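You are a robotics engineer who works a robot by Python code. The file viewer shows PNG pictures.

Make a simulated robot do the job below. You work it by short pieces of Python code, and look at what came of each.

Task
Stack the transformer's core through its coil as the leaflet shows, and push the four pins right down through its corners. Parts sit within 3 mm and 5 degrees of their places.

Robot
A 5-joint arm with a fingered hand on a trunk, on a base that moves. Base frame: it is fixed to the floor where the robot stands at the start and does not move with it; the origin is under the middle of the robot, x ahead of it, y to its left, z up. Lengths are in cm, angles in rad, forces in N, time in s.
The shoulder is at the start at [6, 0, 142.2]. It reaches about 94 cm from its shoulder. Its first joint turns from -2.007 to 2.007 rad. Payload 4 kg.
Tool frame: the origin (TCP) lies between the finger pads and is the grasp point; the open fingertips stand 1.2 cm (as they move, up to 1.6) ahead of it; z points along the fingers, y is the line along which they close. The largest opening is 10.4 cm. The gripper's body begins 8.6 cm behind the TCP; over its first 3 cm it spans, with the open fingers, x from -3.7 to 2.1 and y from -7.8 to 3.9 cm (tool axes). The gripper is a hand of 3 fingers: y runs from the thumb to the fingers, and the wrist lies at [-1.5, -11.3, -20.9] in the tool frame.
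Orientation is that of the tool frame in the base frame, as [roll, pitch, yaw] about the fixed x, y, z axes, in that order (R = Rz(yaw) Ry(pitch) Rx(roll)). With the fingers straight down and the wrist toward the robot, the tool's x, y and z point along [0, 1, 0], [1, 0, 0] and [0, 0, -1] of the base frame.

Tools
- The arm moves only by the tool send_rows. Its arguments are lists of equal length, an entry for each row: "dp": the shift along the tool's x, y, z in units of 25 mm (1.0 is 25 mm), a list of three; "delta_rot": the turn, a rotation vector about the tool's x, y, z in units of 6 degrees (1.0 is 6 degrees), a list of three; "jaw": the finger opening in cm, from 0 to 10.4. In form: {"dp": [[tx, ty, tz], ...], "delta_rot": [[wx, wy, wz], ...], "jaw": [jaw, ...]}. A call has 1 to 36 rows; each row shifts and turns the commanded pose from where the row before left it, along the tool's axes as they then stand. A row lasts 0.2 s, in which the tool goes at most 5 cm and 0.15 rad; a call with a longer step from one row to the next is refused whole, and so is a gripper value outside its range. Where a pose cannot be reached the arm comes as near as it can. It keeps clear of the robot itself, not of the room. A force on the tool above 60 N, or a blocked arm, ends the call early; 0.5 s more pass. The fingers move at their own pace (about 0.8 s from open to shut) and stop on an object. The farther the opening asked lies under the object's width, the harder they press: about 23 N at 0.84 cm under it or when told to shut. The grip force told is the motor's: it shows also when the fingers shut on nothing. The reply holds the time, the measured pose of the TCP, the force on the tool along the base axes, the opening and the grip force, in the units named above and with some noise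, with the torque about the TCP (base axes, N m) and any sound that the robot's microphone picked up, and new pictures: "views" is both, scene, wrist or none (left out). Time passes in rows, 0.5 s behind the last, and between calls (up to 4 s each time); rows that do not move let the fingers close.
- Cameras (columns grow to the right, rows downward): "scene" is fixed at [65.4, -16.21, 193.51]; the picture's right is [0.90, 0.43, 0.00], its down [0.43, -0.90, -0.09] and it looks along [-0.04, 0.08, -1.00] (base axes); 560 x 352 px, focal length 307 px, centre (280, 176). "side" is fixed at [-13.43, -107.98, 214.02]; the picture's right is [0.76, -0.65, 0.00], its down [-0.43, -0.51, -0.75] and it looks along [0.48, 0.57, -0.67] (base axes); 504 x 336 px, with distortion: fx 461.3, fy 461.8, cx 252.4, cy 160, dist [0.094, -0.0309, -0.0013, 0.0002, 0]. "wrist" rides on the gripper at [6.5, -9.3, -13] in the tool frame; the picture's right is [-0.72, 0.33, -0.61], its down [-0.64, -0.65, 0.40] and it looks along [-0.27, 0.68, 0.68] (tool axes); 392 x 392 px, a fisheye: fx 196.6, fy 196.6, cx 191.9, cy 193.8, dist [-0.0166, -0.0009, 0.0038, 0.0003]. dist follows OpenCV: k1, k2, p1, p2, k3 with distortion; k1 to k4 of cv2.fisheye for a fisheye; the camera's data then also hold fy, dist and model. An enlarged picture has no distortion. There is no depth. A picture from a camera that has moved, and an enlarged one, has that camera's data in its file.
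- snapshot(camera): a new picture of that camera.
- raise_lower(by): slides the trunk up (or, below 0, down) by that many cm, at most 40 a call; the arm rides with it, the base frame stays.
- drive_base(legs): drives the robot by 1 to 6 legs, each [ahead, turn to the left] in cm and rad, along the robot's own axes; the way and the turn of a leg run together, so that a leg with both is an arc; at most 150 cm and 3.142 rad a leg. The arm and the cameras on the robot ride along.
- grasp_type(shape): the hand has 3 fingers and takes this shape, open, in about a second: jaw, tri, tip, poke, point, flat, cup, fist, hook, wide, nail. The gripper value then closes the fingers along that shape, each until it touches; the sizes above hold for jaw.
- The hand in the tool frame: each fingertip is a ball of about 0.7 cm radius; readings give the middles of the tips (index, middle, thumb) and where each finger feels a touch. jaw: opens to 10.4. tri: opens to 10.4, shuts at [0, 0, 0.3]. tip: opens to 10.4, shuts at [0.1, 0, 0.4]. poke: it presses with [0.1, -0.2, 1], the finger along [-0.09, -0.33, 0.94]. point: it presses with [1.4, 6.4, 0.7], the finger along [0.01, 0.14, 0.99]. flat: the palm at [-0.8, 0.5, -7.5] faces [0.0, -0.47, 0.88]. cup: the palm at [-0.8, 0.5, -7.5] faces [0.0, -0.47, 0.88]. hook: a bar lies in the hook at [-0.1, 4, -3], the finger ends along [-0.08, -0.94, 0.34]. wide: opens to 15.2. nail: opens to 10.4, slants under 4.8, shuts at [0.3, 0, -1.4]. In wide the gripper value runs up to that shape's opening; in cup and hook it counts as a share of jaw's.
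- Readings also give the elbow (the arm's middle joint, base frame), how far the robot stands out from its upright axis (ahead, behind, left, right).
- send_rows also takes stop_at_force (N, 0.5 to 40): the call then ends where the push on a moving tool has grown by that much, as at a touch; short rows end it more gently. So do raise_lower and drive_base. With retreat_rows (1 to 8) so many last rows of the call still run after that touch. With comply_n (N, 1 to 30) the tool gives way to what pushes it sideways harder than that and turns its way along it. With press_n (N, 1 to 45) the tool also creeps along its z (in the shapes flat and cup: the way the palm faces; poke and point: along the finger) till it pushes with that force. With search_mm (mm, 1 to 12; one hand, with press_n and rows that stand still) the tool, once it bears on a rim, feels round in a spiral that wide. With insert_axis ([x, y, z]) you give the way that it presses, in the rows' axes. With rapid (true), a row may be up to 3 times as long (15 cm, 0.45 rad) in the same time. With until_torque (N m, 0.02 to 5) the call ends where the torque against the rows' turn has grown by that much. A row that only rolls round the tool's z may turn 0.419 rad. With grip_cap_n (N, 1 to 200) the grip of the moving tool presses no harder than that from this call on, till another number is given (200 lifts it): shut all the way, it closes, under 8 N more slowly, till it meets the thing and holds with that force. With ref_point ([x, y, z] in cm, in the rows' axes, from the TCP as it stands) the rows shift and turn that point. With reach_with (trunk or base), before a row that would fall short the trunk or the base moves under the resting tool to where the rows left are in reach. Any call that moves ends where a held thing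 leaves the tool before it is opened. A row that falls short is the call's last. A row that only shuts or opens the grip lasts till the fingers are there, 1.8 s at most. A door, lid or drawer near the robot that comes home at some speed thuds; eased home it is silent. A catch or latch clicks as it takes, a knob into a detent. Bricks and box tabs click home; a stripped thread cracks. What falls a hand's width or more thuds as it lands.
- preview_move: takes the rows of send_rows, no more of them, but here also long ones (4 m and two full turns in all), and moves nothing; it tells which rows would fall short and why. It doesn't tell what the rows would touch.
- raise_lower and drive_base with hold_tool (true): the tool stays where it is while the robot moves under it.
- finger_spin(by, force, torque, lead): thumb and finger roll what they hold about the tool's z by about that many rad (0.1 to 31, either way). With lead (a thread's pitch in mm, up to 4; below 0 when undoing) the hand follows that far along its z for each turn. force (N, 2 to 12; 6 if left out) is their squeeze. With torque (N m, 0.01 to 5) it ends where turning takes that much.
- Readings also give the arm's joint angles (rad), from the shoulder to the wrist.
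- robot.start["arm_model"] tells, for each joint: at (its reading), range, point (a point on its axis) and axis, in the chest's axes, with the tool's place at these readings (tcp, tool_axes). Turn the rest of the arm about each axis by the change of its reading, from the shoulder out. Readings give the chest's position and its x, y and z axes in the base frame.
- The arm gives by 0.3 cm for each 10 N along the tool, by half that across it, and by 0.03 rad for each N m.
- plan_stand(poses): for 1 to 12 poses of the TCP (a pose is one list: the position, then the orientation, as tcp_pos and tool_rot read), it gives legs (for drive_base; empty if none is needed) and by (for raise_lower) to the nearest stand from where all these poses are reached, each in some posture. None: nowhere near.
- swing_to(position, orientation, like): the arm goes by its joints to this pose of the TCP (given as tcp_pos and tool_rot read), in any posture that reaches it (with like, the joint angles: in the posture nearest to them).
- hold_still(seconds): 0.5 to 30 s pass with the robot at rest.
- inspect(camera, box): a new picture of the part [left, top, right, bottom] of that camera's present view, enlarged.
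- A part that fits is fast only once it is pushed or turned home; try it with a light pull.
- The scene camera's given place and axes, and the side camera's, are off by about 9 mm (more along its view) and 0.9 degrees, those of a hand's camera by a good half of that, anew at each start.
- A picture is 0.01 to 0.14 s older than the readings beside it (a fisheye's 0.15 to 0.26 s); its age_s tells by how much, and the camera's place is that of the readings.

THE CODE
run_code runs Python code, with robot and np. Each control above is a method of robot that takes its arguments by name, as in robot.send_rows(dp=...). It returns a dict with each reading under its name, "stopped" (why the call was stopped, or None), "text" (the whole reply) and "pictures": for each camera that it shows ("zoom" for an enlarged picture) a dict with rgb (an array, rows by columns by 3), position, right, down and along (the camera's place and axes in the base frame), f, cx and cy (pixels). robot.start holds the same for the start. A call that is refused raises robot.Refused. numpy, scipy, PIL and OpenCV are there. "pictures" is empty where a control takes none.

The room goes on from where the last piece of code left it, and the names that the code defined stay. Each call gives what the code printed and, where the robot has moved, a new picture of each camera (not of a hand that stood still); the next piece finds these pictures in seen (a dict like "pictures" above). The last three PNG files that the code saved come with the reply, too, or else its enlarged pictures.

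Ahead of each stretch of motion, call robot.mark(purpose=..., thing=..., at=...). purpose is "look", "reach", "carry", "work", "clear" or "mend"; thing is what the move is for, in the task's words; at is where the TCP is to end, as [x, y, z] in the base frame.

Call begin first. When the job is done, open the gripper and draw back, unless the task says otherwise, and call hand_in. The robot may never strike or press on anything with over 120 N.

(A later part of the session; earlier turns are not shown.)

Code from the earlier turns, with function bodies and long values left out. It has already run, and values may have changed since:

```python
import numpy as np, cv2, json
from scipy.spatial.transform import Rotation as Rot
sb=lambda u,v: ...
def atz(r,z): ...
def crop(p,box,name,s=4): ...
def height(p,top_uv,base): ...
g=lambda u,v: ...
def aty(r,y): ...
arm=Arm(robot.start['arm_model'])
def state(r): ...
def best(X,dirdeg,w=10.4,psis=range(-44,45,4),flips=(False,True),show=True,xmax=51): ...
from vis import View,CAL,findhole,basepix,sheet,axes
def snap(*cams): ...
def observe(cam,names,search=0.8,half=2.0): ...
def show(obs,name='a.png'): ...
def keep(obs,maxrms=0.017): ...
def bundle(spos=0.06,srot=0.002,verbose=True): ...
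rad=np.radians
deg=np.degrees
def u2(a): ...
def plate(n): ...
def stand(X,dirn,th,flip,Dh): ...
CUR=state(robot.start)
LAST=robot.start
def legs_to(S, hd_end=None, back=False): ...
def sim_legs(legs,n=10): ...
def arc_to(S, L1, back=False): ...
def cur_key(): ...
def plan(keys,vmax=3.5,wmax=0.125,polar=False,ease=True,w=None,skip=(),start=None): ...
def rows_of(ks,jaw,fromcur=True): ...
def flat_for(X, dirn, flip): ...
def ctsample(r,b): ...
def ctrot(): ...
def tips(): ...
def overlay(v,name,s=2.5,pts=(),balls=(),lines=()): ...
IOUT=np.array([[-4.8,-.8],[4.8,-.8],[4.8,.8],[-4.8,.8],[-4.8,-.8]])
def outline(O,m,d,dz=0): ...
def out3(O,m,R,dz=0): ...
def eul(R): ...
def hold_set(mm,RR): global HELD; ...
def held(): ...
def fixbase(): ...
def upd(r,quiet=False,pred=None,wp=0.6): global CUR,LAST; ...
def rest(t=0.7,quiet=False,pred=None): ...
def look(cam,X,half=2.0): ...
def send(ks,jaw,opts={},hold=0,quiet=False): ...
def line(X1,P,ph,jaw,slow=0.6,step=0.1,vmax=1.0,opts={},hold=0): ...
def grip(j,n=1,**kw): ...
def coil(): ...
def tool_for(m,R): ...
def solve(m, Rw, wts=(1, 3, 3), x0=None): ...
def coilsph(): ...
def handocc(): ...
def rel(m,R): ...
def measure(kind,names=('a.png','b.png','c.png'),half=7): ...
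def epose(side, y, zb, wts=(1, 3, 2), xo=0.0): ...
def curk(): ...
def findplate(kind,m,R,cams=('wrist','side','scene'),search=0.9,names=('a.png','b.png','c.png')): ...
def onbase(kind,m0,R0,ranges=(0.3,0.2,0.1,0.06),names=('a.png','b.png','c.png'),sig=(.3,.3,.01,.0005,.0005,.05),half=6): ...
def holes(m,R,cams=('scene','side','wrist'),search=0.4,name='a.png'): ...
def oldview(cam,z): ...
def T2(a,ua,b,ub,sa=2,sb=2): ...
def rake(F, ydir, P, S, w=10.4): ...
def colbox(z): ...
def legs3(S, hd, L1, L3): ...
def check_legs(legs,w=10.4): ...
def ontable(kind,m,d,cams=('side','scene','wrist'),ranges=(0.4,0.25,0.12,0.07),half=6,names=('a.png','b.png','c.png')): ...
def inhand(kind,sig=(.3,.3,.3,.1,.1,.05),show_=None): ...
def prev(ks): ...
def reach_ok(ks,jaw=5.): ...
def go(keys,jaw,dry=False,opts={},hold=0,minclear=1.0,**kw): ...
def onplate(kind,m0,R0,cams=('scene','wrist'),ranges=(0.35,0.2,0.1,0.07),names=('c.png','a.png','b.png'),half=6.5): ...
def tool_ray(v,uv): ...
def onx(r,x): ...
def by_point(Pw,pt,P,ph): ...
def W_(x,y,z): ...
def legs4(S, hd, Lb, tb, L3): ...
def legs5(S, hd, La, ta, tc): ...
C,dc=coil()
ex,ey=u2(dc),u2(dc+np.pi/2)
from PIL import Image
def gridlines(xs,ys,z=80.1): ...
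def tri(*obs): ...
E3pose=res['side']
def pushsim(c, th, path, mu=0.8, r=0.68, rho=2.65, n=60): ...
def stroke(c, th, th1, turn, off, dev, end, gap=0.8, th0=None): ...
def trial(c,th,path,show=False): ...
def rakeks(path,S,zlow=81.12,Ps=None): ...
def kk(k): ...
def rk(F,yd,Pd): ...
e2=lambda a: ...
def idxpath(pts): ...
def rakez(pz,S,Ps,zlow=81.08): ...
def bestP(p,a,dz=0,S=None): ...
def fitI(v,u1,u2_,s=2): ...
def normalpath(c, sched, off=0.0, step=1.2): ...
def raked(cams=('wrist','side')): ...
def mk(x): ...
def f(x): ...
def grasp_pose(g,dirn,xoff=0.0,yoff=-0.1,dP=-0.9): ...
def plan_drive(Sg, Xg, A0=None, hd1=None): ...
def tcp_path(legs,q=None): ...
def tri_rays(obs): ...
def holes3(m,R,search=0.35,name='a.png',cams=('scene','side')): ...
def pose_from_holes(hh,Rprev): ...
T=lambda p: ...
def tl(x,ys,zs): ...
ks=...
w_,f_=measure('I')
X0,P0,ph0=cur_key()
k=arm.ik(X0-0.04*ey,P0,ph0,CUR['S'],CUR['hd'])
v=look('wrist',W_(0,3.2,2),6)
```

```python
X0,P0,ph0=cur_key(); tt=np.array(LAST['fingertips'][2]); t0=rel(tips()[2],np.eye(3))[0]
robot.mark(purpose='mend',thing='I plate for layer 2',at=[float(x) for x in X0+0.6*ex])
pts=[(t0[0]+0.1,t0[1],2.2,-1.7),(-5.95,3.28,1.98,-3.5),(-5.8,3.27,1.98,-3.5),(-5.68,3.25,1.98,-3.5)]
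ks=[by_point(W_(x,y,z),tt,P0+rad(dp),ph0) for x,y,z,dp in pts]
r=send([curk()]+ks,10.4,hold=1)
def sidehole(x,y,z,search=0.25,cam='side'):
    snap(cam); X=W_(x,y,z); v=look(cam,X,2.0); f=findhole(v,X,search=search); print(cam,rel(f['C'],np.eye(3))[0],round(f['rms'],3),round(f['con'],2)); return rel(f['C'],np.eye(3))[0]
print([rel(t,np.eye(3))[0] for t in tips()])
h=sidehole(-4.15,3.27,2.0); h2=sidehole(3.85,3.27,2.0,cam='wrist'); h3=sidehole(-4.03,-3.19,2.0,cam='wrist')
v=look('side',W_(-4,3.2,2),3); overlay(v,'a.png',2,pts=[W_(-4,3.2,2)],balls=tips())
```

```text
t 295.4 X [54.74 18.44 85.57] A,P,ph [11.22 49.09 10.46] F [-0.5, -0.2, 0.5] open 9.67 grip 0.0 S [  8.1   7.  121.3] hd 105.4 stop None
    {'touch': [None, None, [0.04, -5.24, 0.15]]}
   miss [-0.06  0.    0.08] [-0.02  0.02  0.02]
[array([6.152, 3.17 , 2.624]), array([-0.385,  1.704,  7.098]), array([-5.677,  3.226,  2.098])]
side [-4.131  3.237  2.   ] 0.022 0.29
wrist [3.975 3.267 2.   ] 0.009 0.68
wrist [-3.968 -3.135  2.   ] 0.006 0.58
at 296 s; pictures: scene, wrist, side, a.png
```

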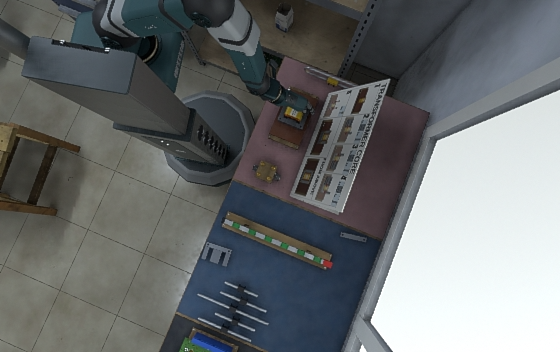

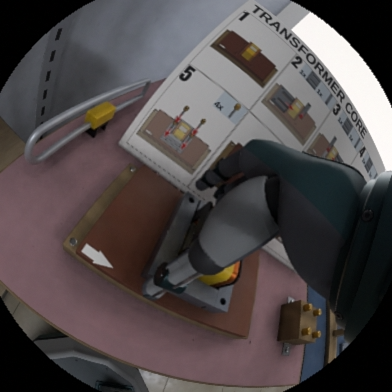

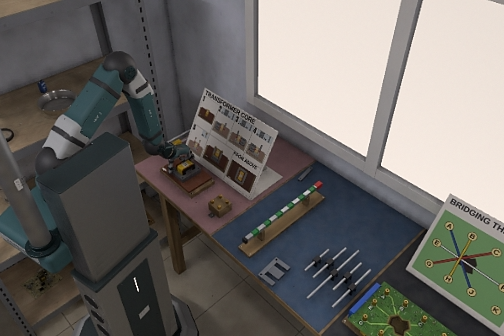

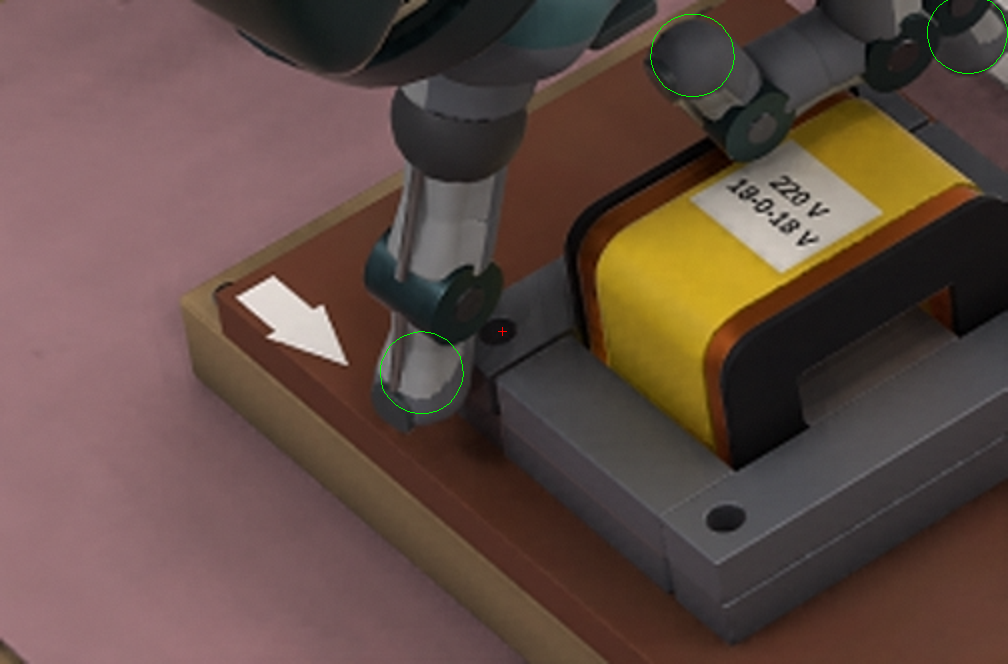

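```python
X0,P0,ph0=cur_key()
k=arm.ik(X0+0.11*ex-0.015*ey,P0,ph0,CUR['S'],CUR['hd'])
r=send([curk(),k],10.4,hold=1)
h=sidehole(-4.0,3.22,2.0); h2=sidehole(4.05,3.27,2.0,cam='wrist'); h3=sidehole(-4.0,-3.15,2.0,cam='wrist')
print(h2-(h3-[-4.032,-3.187,2]))
```

```text
t 298.4 X [54.84 18.44 85.57] A,P,ph [11.2  49.12 10.44] F [-0.3, -0.1, -0.2] open 9.04 grip 0.1 S [  8.1   7.  121.3] hd 105.4 stop None
    {'touch': [None, None, [0.03, -5.23, 0.18]]}
   miss [-0.06  0.02  0.01] [-0.01  0.03  0.02]
side [-4.003  3.256  2.   ] 0.022 0.36
wrist [4.122 3.212 2.   ] 0.009 0.69
wrist [-3.964 -3.203  2.   ] 0.006 0.6
[4.054 3.228 2.   ]
at 299 s; pictures: scene, wrist, side, 981_zoom.png, 983_zoom.png, 985_zoom.png
```

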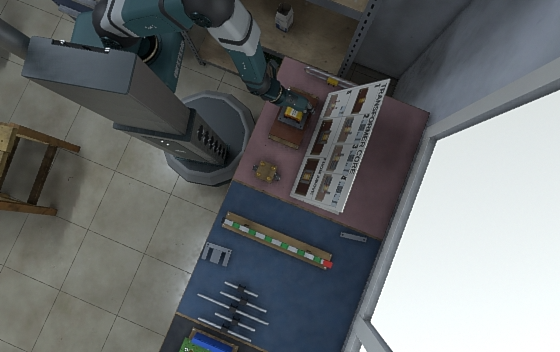

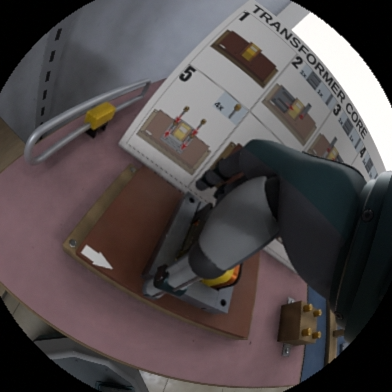

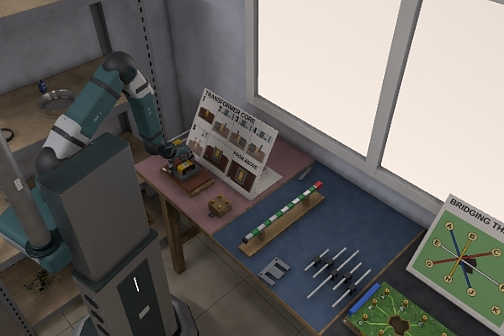

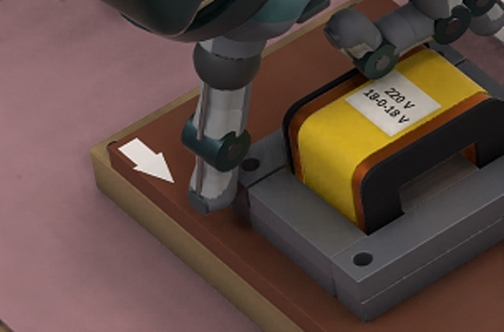

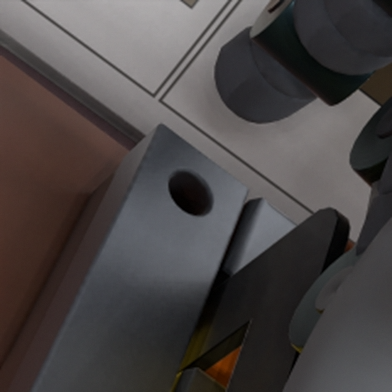

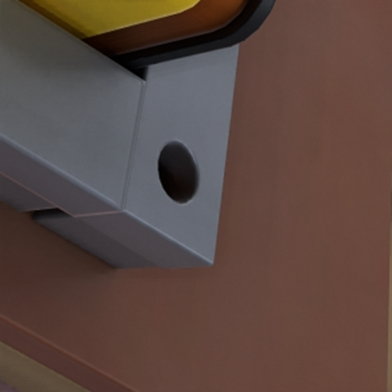

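```python
X0,P0,ph0=cur_key(); S=CUR['S']
mE3,dE3=E3pose; gE3=mE3+2.13*u2(dE3+np.pi/2); dirE3=wrap(dE3+np.pi); print(gE3,deg(dirE3))
Sp=gE3-52*u2(dirE3-rad(2.2)+1.5/52); Sp[2]=S[2]; hdp=rad(92.4)
legs=legs3(Sp,hdp,-20,-20); print(Sp,legs)
A_rel=np.arctan2(*(gE3-Sp)[1::-1])-hdp
Xe=S+48.5*u2(CUR['hd']+A_rel); Xe[2]=93
keys=[(X0-0.2*ex+[0,0,0.5],P0,ph0),(X0-0.3*ex+[0,0,3],P0+rad(1),ph0),(Xe,rad(52),rad(-2.7))]
ks,info=plan(keys,vmax=2.5,w=10.4,skip=('core','coil')); print(info)
q=CUR['q']; CUR['q']=ks[-1]['q']; ck=check_legs(legs); print(ck); print(tcp_path(legs).round(1)); CUR['q']=q
assert info['ok'] and info['clear'][0]>2 and ck['arm'][0]>2
robot.mark(purpose='clear',thing='I plate for layer 2',at=[float(x) for x in Xe])
r=send(ks,10.4)
r=upd(robot.grasp_type(shape='jaw'))
snap('scene','side')
hh=holes3(W_(0,3.2,2.0),Rz(dc),name='c.png'); hE=holes3(W_(0,-3.2,2.0),Rz(dc),name=None)
v=look('side',W_(0,-2.2,2.5),3); overlay(v,'a.png',2,lines=[np.linspace(W_(-2.2,-2.25,z),W_(-1.0,-2.25,z),5) for z in (3.0,3.2,4.6)]+[np.linspace(W_(1.0,-2.25,z),W_(2.2,-2.25,z),5) for z in (3.0,3.2)]+[np.linspace(W_(x,-2.25,2),W_(x,-2.25,2.6),5) for x in (-1.7,1.7)])
```

```text
[ 51.239 -42.139  81.01 ] 7.832487612377926
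[ -0.341 -48.733 121.32 ] [[-20.0, -0.6153371254045576], [-17.67644076203853, 0.0], [-20.0, 0.3876752653350328]]
{'n': 6, 'ok': True, 'clear': (2.2, 'plate'), 'zmin': np.float64(85.57), 'Dmax': np.float64(38.5), 'q': array([ 1.51,  0.63,  0.  ,  2.22,  0.  , -0.37, -0.05])}
{'arm': (4.3, 'strut'), 'shelf': 14.8, 'col': 16.7, 'leg': 19.6, 'S': array([ -0.34, -48.74, 121.32]), 'hd': 92.4, 'tcp': array([ 47.8, -42.6,  93. ])}
[[ 56.8  14.4  93. ]
 [ 58.9   4.6  93. ]
 [ 59.8  -5.4  93. ]
 [ 59.4 -15.4  93. ]
 [ 57.8 -25.3  93. ]
 [ 56.6 -28.6  93. ]
 [ 55.4 -32.   93. ]
 [ 54.2 -35.3  93. ]
 [ 53.  -38.6  93. ]
 [ 51.8 -41.9  93. ]
 [ 51.  -41.9  93. ]
 [ 50.2 -42.   93. ]
 [ 49.4 -42.1  93. ]
 [ 48.6 -42.3  93. ]
 [ 47.8 -42.6  93. ]]
t 300.4 X [53.54 23.85 92.98] A,P,ph [18.74 51.96 -2.71] F [-0.6, -0.3, 0.1] open 9.03 grip 0.0 S [  8.1   7.  121.3] hd 105.4 stop None
   miss [-0.   -0.01 -0.09] [ 0.01 -0.04  0.02]
t 301.4 X [53.51 23.93 92.92] A,P,ph [18.8  51.78 -2.59] F [0.7, 0.2, -0.8] open 9.31 grip 0.1 S [  8.1   7.  121.3] hd 105.4 stop None
   -4 scene [-4.008  3.248  2.   ] rms 0.004 con 0.58
   -4 side [-4.01   3.258  2.   ] rms 0.006 con 0.45
-4 tri [-4.01   3.25   2.005] 0.004
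   4 scene [3.989 3.245 2.   ] rms 0.005 con 0.57
   -4 scene [-4.031 -3.187  2.   ] rms 0.005 con 0.56
   -4 side [-4.034 -3.181  2.   ] rms 0.007 con 0.45
-4 tri [-4.033 -3.186  2.002] 0.003
   4 scene [ 3.965 -3.196  2.   ] rms 0.005 con 0.57
   4 side [ 3.964 -3.19   2.   ] rms 0.006 con 0.49
4 tri [ 3.964 -3.195  2.003] 0.003
at 302 s; pictures: scene, wrist, side, c.png, a.png
```

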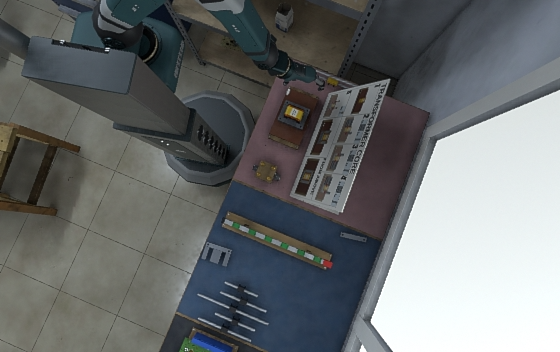

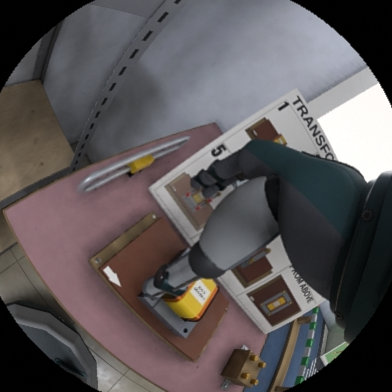

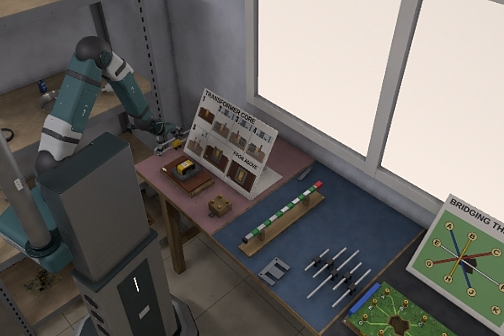

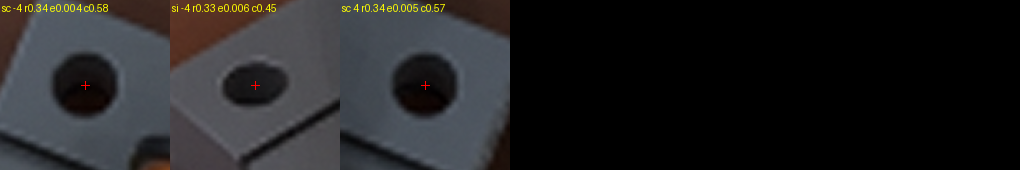

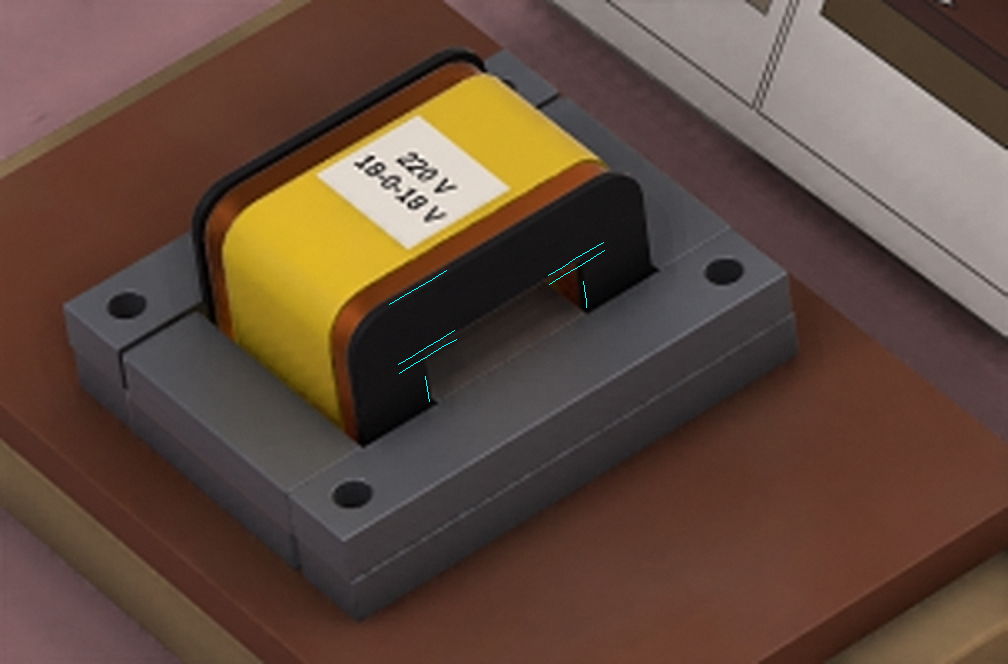

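```python
vs=look('side',W_(0,-2.25,2.6),1.5); vc=look('scene',W_(0,-2.25,2.6),1.5)
def crop(v,X,half,name,s=6,gam=0.55):
    u=v.proj(np.array(X)); x0,y0=int(u[0]-half[0]),int(u[1]-half[1]); a=v.rgb[max(y0,0):y0+2*half[1],max(x0,0):x0+2*half[0]].astype(float)/255
    Image.fromarray((np.clip(a**gam*1.3,0,1)*255).astype(np.uint8)).resize((a.shape[1]*s,a.shape[0]*s),Image.BICUBIC).save(name); return np.array([max(x0,0),max(y0,0)])
oS=crop(vs,W_(0,-2.25,2.8),(90,75),'a.png'); oC=crop(vc,W_(0,-2.25,2.8),(90,65),'b.png'); print(oS,oC)
```

```text
[161  85] [190 108]
at 304 s; pictures: a.png, b.png
```

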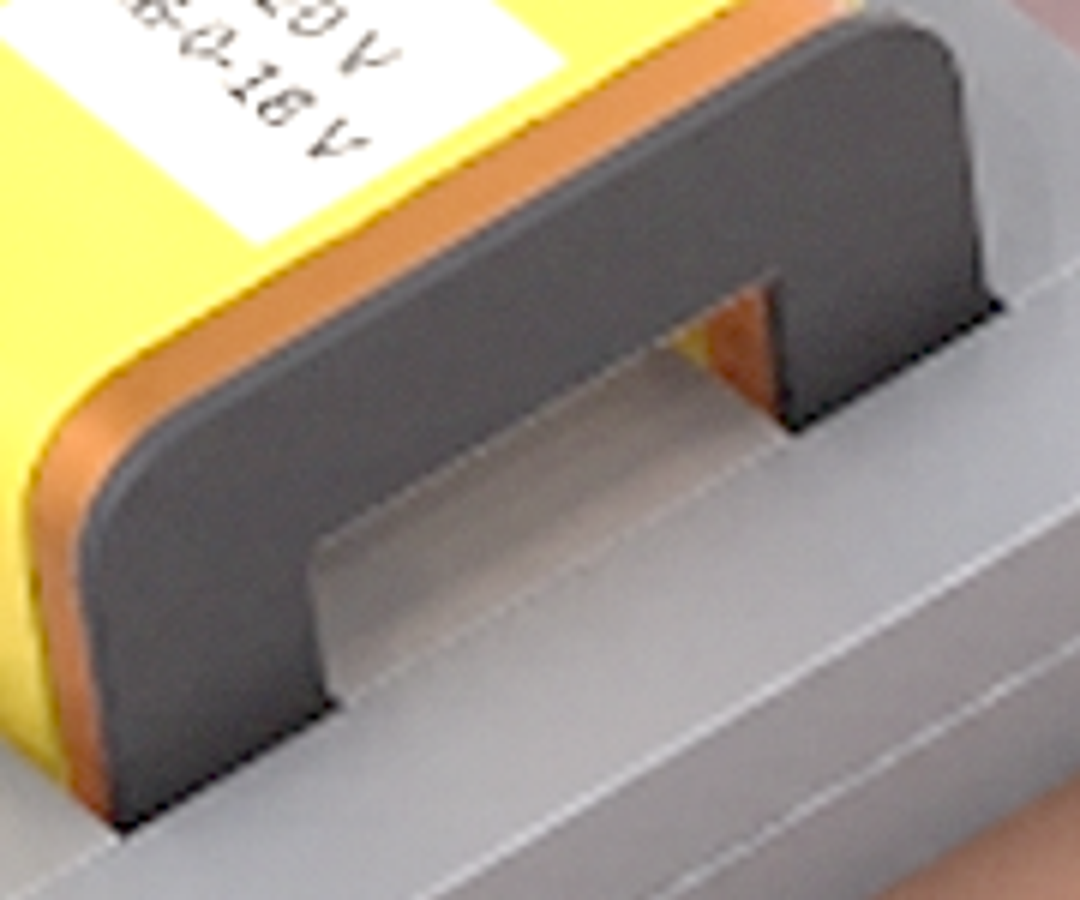

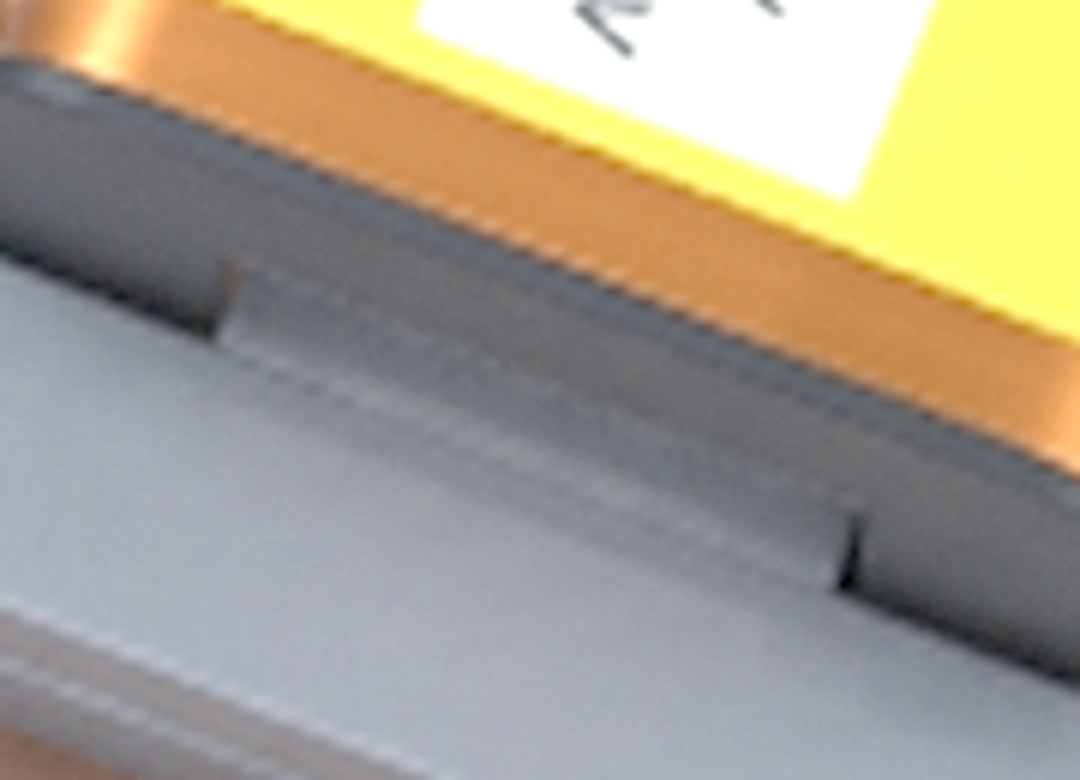

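```python
def tri2(*obs):
    X,e=tri_rays([(v.pose()[0],v.onz(o+np.array(u)/6.-0.5,84.)) for v,o,u in obs]); return rel(X,np.eye(3))[0],round(e,3)
print(tri2((vs,oS,(308,548)),(vc,oC,(222,252))),tri2((vs,oS,(778,272)),(vc,oC,(870,503))))
print('slot corners',tri2((vs,oS,(340,708)),(vc,oC,(215,345))),tri2((vs,oS,(795,435)),(vc,oC,(838,588))))
def ony(v,o,u,y):
    O=v.pose()[0]; X=v.onz(o+np.array(u)/6.-0.5,84.); a,b=rel(O,np.eye(3))[0],rel(X,np.eye(3))[0]; return (a+(b-a)*(y-a[1])/(b[1]-a[1])).round(3)
for y in (-2.2,-2.25,-2.3,-2.35): print(y,ony(vs,oS,(308,548),y),ony(vs,oS,(778,272),y),ony(vs,oS,(540,408),y))
```

```text
(array([-1.661, -2.282,  3.188]), np.float64(0.007)) (array([ 1.677, -2.26 ,  3.165]), np.float64(0.022))
slot corners (array([-1.64 , -2.376,  1.982]), np.float64(0.021)) (array([ 1.606, -2.369,  2.001]), np.float64(0.002))
-2.2 [-1.616 -2.2    3.103] [ 1.741 -2.2    3.076] [ 0.036 -2.2    3.117]
-2.25 [-1.647 -2.25   3.158] [ 1.708 -2.25   3.131] [ 0.004 -2.25   3.172]
-2.3 [-1.679 -2.3    3.213] [ 1.675 -2.3    3.186] [-0.028 -2.3    3.227]
-2.35 [-1.71  -2.35   3.267] [ 1.643 -2.35   3.24 ] [-0.06  -2.35   3.281]
at 304 s; pictures: none, as the robot has not moved
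```

```python
robot.mark(purpose='reach',thing='E plate for layer 3',at=[float(gE3[0]),float(gE3[1]),81.2])
legs=legs3(Sp,hdp,-20,-20); ck=check_legs(legs); assert ck['arm'][0]>2.5
r=upd(robot.drive_base(legs=legs)); assert not r['stopped']
G,P,ph,th=grasp_pose(gE3,dirE3,xoff=0.0,yoff=-0.05); G[2]=81.2; print(G,deg([P,ph,th]))
keys=[(G+[-0.8,0,4.5],P,ph),(G+[0,0,1.6],P,ph)]
ks,info=plan(keys,vmax=3,w=10.4); print(info); assert info['ok'] and info['clear'][0]>2
r=send(ks,[9.9]+[10.4]*(len(ks)-2),hold=1)
print(LAST['fingertips'],tips().round(2))
res=ontable('E',mE3,dE3,cams=('wrist','side','scene'),names=('a.png','b.png',None))
```

```text
t 309.1 X [ 48.19 -42.13  92.89] A,P,ph [ 6.38 51.76 -2.56] F [0.2, -0.4, -0.1] open 9.67 grip 0.1 S [  0.1 -48.8 121.2] hd 92.9 stop None
[ 51.289 -42.132  81.2  ] [52.075 -2.402 -1.442]
{'n': 5, 'ok': True, 'clear': (7.2, 'rods'), 'zmin': np.float64(82.8), 'Dmax': np.float64(43.7), 'q': array([ 1.52,  0.95,  0.  ,  2.  ,  0.  , -0.48, -0.04])}
t 310.9 X [ 51.29 -42.12  82.8 ] A,P,ph [ 5.94 52.08 -2.41] F [0.4, 0.2, -0.2] open 10.08 grip 0.0 S [  0.2 -48.8 121.3] hd 92.9 stop None
   miss [ 0.02  0.07 -0.02] [-0.    0.    0.03]
[[0.58, 5.46, 0.39], [-1.13, 5.95, 0.39], [-0.03, -6.07, 0.19]] [[ 56.63 -40.81  82.48]
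 [ 57.35 -42.43  82.53]
 [ 45.29 -42.98  82.51]]
wrist [ 50.831 -40.049  81.008] -172.39 240 227
side [ 50.809 -40.019  81.01 ] -172.18 207 189
scene [ 50.81  -40.025  81.01 ] -172.31 183 170
at 311 s; pictures: scene, wrist, side, a.png, b.png
```

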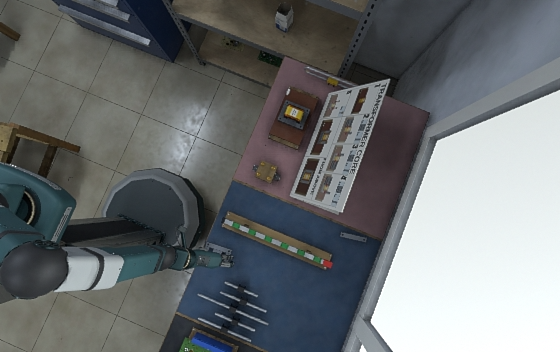

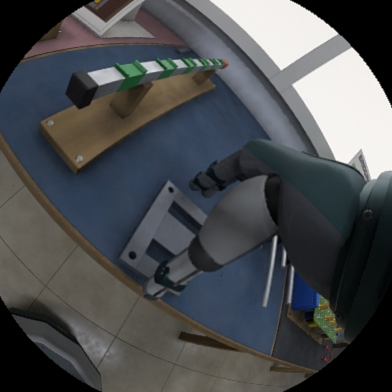

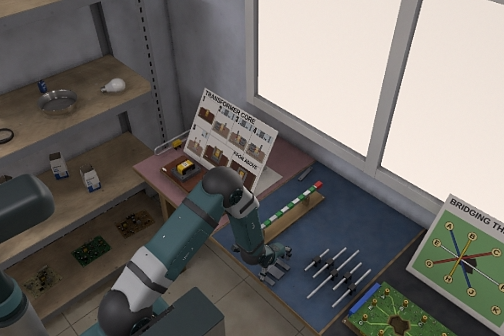

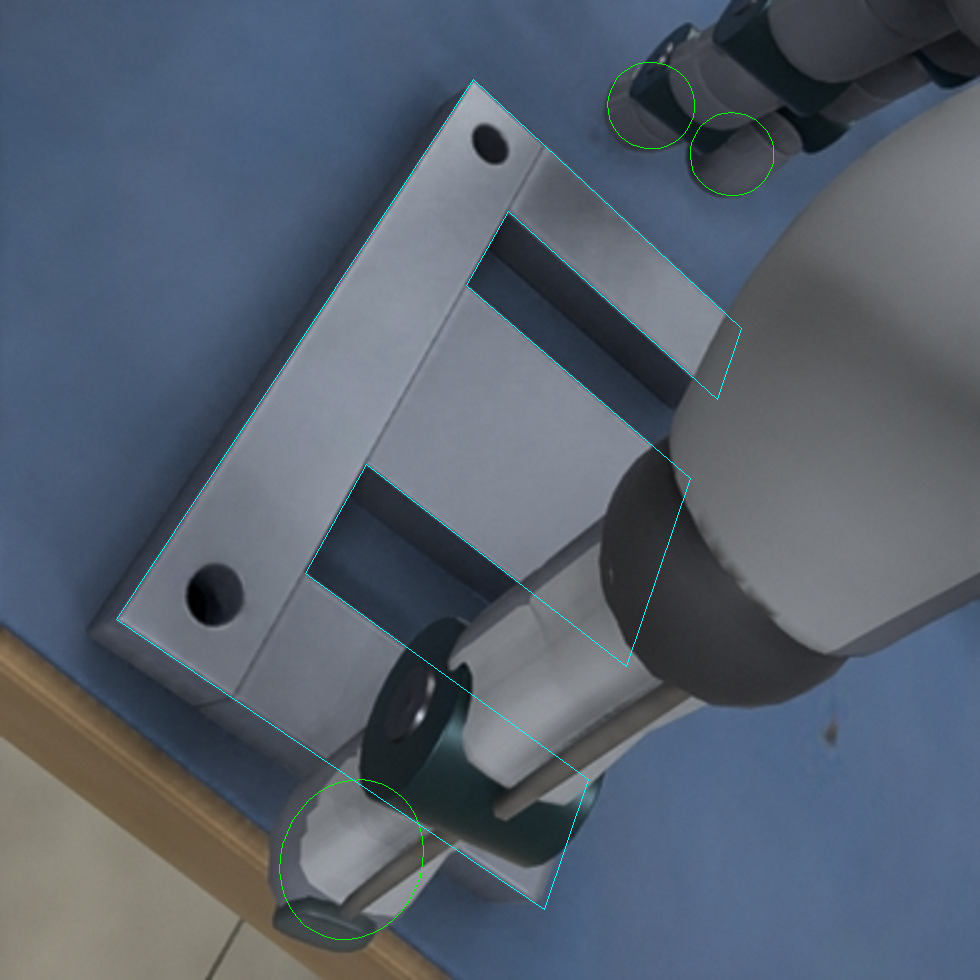

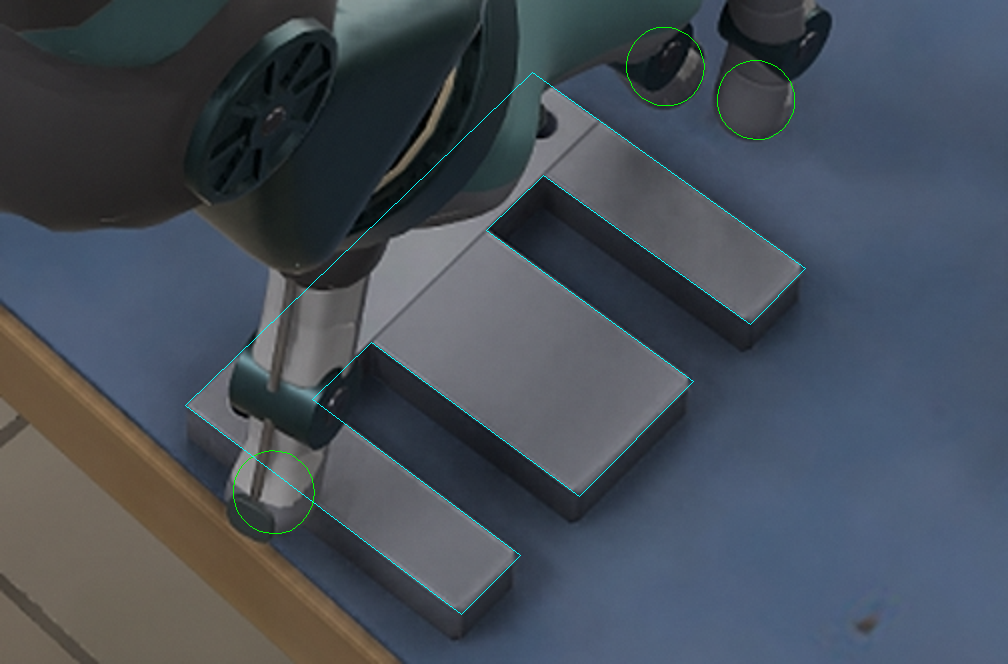

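```python
mE3=(res['wrist'][0]+res['side'][0])/2; dE3=res['side'][1]; gE3=mE3+2.13*u2(dE3+np.pi/2)
G2=grasp_pose(gE3,dirE3,xoff=0.0,yoff=-0.27)[0]; G2[2]=80.95
r=line(G2,P,ph,10.4,slow=0.7,opts=dict(stop_at_force=3))
print(LAST['fingertips'],tips().round(2))
assert CUR['X'][2]<81.4
r=upd(robot.send_rows(dp=[[0,0,0]]*5,delta_rot=[[0,0,0]]*5,jaw=[10.4,10.4,8.3,8.3,8.3],press_n=2,grip_cap_n=18))
if r['grasp_force']<15: r=grip(8.3,2)
print(LAST['fingertips'],tips().round(2))
res=ontable('E',mE3,dE3,cams=('wrist','side'),names=('a.png','b.png'))
```

```text
t 313.6 X [ 51.41 -42.21  81.18] A,P,ph [ 5.84 51.96 -2.62] F [0.0, -0.8, 0.3] open 10.3 grip 0.0 S [  0.2 -48.8 121.3] hd 92.9 stop stopped in row 10: the force on the tool changed by as much as was asked; the commanded pose now lies on the row's line, as far along as the tool got
    {'touch': [None, [-0.72, 6.23, 1.1], None]}
   miss [ 0.03 -0.11  0.23] [-0.12 -0.13  0.05]
[[0.63, 5.71, 0.28], [-1.13, 5.95, 0.39], [-0.03, -6.07, 0.19]] [[ 56.98 -40.81  80.98]
 [ 57.46 -42.52  80.92]
 [ 45.4  -43.08  80.88]]
t 315.1 X [ 51.32 -42.15  81.27] A,P,ph [ 5.88 51.95 -2.57] F [-1.7, -1.4, 0.5] open 9.25 grip 18.0 S [  0.2 -48.8 121.3] hd 92.9 stop None
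    {'mean force': [-1.14, 0.17, 2.11], 'touch': [[0.64, 4.8, 0.17], [-1.07, 4.79, 0.45], [0.01, -4.84, -0.09]]}
[[0.58, 5.33, 0.54], [-1.05, 5.21, 0.41], [0.01, -5.34, 0.31]] [[ 56.53 -40.85  80.81]
 [ 56.63 -42.48  80.99]
 [ 46.04 -42.88  80.87]]
wrist [ 51.095 -39.995  81.017] -172.27 217 197
side [ 50.988 -40.017  81.009] -172.33 174 150
at 315 s; pictures: scene, wrist, side, a.png, b.png
```

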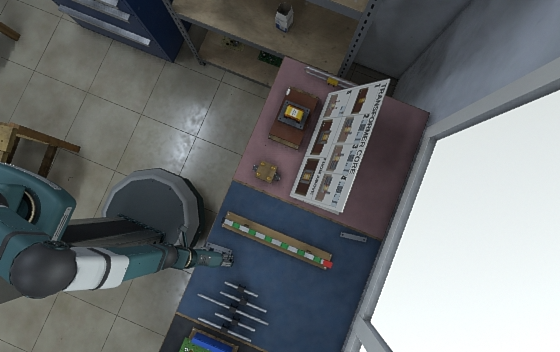

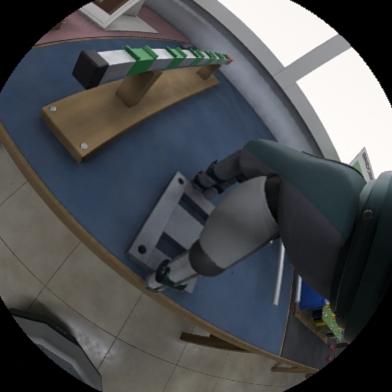

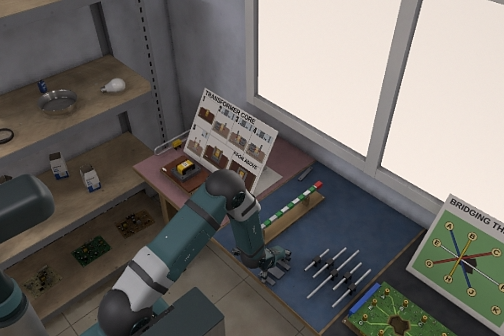

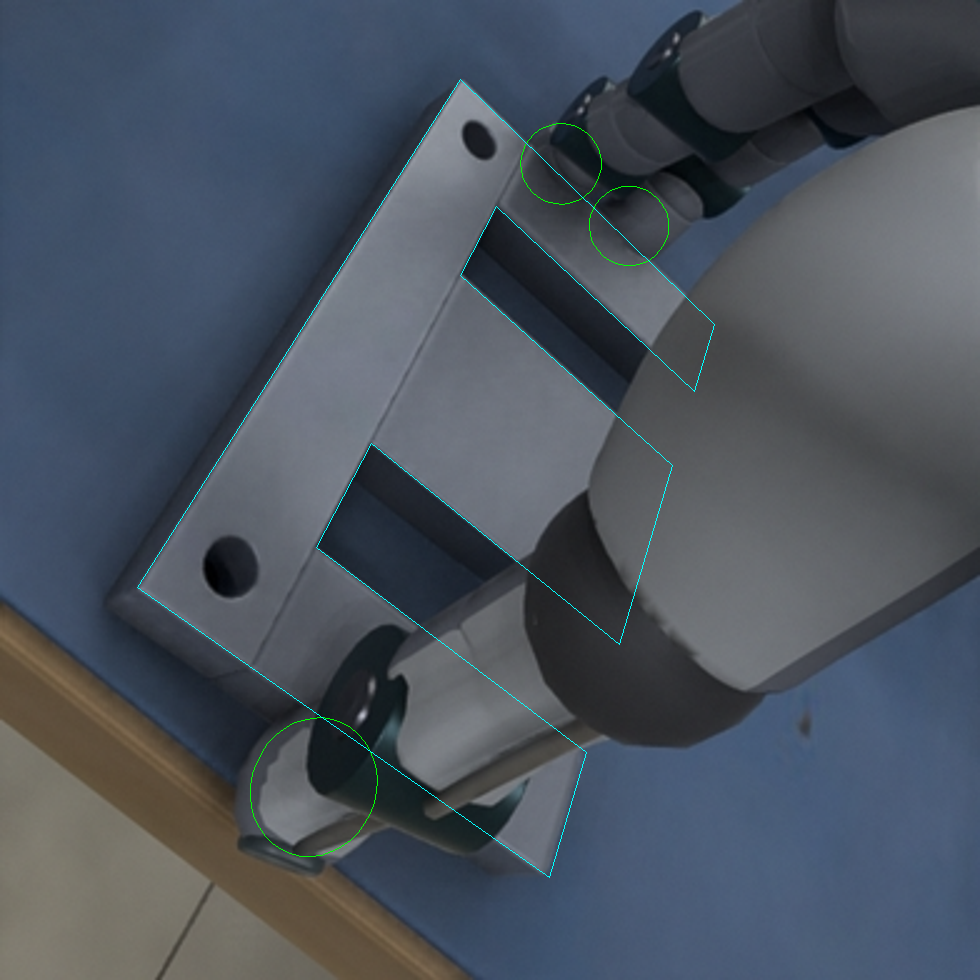

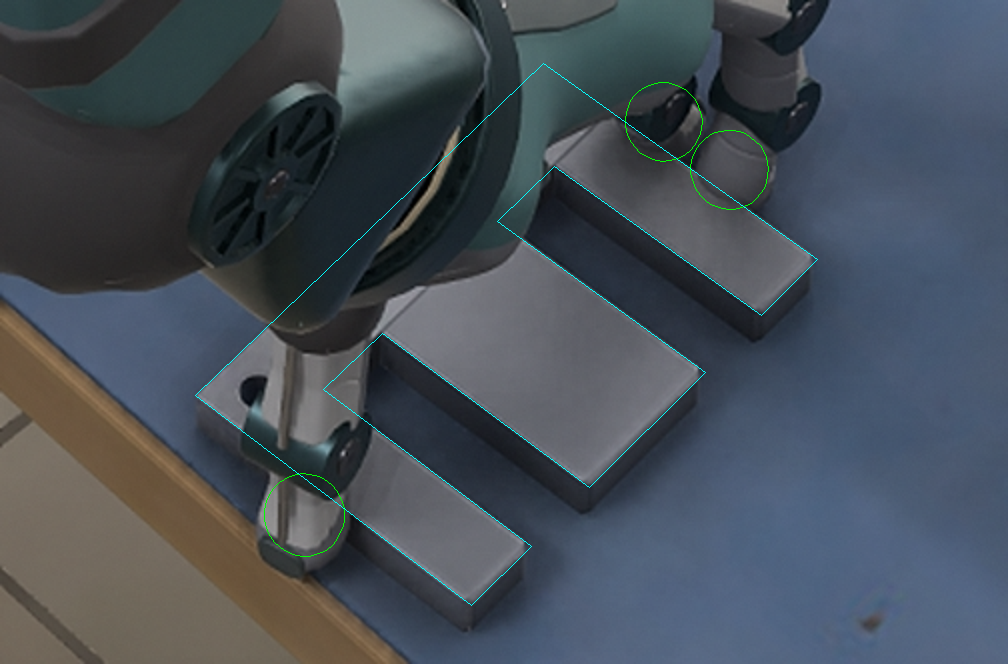

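```python
hold_set(res['wrist'][0],Rz(res['wrist'][1])); print(HELD[0].round(3))
robot.mark(purpose='carry',thing='E plate for layer 3',at=[float(x) for x in W_(0,1.1,3.3)])
X0,P0,ph0=cur_key()
r=send([curk()]+[arm.ik(X0+np.array([0.8*z*z,0.3*z*z,z]),P0,ph0,CUR['S'],CUR['hd']) for z in (0.1,0.3,0.6,0.9)],8.3,hold=3)
a,b=inhand('E')
r=rest(0.6)
a,b=inhand('E',show_='a.png')
```

```text
[2.17  0.071 0.198]
t 316.6 X [ 51.99 -41.89  82.16] A,P,ph [ 6.15 51.97 -2.52] F [0.0, 0.2, -3.3] open 9.25 grip 17.2 S [  0.2 -48.8 121.3] hd 92.9 stop None
    {'mean force': [0.01, 0.3, -3.28], 'touch': [[0.59, 4.77, 0.34], [-1.06, 4.77, 0.47], [0.0, -4.86, 0.0]]}
   miss [ 0.12  0.09 -0.09] [ 0.03  0.02 -0.04]
in tool [2.171 0.077 0.376] [   2.71    0.2  -172.19] [-2.69 -0.6  -0.15] 212 tips [[0.58, 5.33, 0.54], [-1.05, 5.21, 0.41], [0.01, -5.34, 0.31]]
t 317.2 X [ 52.03 -41.86  82.13] A,P,ph [ 6.16 52.   -2.43] F [-1.0, 0.1, -3.7] open 9.25 grip 18.5 S [  0.2 -48.8 121.3] hd 92.9 stop None
    {'mean force': [0.08, 0.14, -3.21], 'touch': [[0.56, 4.77, 0.3], [-1.15, 4.8, 0.38], [0.01, -4.76, -0.04]]}
in tool [2.184 0.039 0.342] [   2.4     0.06 -172.04] [-2.45 -0.45  0.06] 216 tips [[0.58, 5.33, 0.54], [-1.05, 5.21, 0.41], [0.01, -5.34, 0.31]]
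at 317 s; pictures: scene, wrist, side, a.png
```

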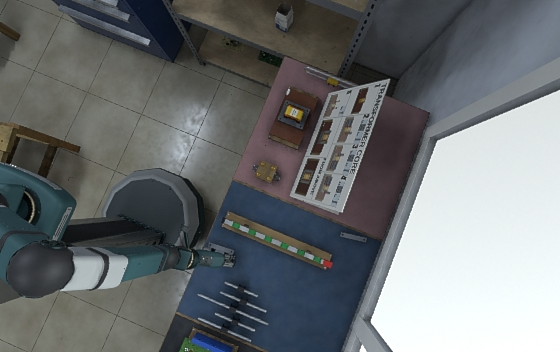

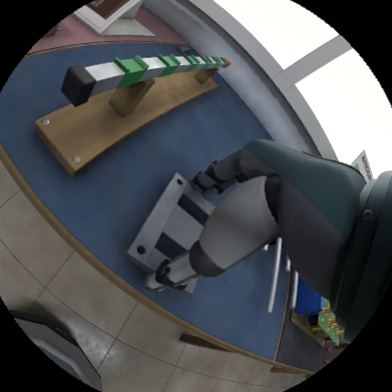

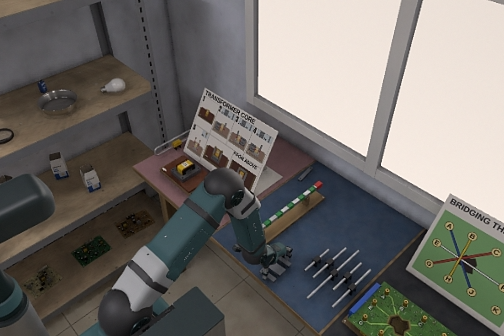

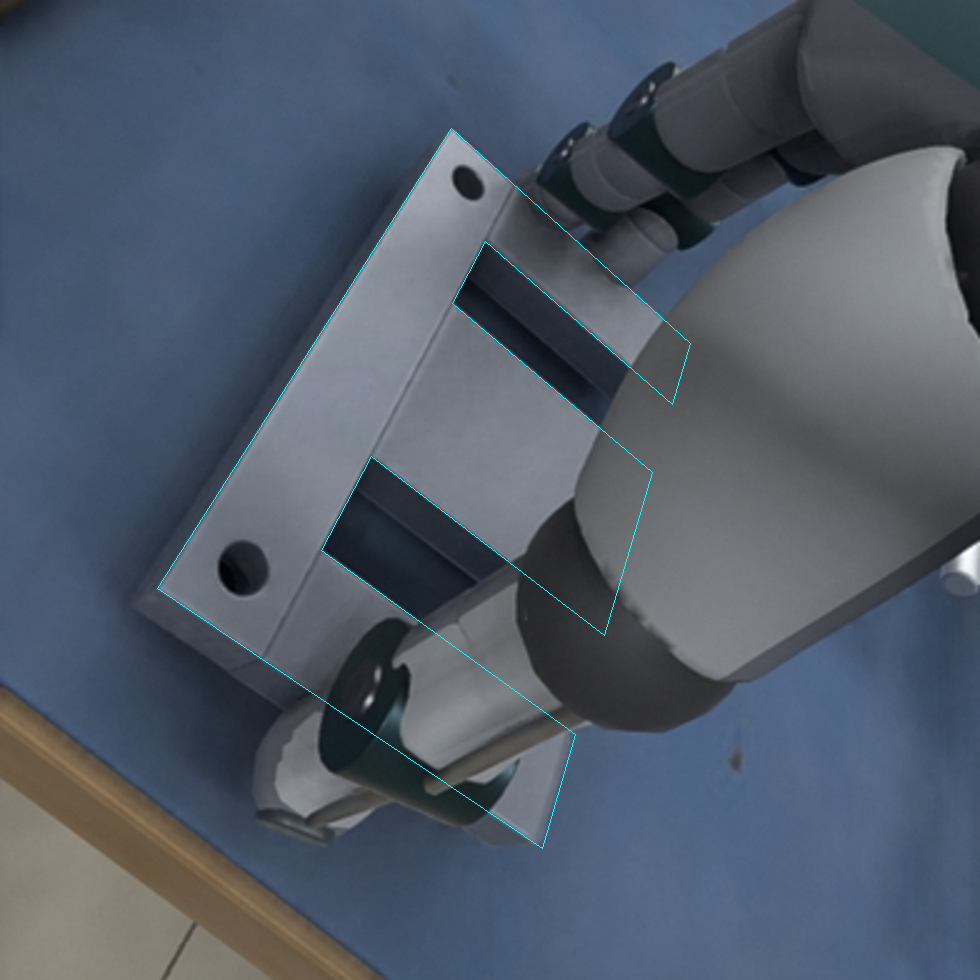

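```python
hold_set(a,b); X0,P0,ph0=cur_key(); S=CUR['S']
Sg=np.array([-2.8,10.8]); Xg=W_(0,8.6,0)
Xr=np.array([*(S[:2]+Xg[:2]-Sg),90.6]); print(Xr)
ks,info=plan([(X0+[1.5,0.5,2.0],P0,ph0),(Xr,P0,ph0)],vmax=2.0,w=9.6); print(info); assert info['ok'] and info['clear'][0]>1.5
r=send(ks,8.3)
w_,f_=measure('E')
print(CUR['R'].T@(w_[0]-CUR['X']),LAST.get('touch'))
```

```text
[ 57.146 -35.766  90.6  ]
{'n': 8, 'ok': True, 'clear': (5.1, 'rail'), 'zmin': np.float64(82.13), 'Dmax': np.float64(47.8), 'q': array([ 1.42,  0.83,  0.  ,  1.85,  0.  , -0.2 , -0.04])}
t 319.3 X [ 57.15 -35.77  90.59] A,P,ph [11.54 52.01 -2.47] F [0.2, -0.7, -3.6] open 9.25 grip 17.5 S [  0.2 -48.8 121.3] hd 92.9 stop None
    {'touch': [[0.6, 4.85, 0.29], [-1.15, 4.82, 0.45], [0.04, -4.79, 0.18]]}
   miss [ 0.04  0.   -0.04] [-0.03  0.01 -0.01]
wrist (array([ -0.696, -48.965,   7.131]), array([   2.75,    0.38, -169.78])) {'dx': array([ 0.019, -0.01 , -0.059]), 'drot': array([-0.24, -0.41,  0.1 ]), 'n': 224, 'ins': array([ 0.011, -0.002]), 'inl': 217, 'sd': array([0.03, 0.01, 0.05, 0.24, 0.28, 0.11])}
fixed (array([ -0.716, -49.035,   7.234]), array([   2.66,    0.03, -169.83])) {'dx': array([-0.016, -0.071,  0.103]), 'drot': array([ 0.01,  0.37, -0.06]), 'n': 256, 'ins': array([0.011, 0.009]), 'inl': 213, 'sd': array([0.  , 0.  , 0.01, 0.14, 0.1 , 0.06])}
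[2.172 0.054 0.402] [[0.6, 4.85, 0.29], [-1.15, 4.82, 0.45], [0.04, -4.79, 0.18]]
at 319 s; pictures: scene, wrist, side, a.png, b.png, c.png
```

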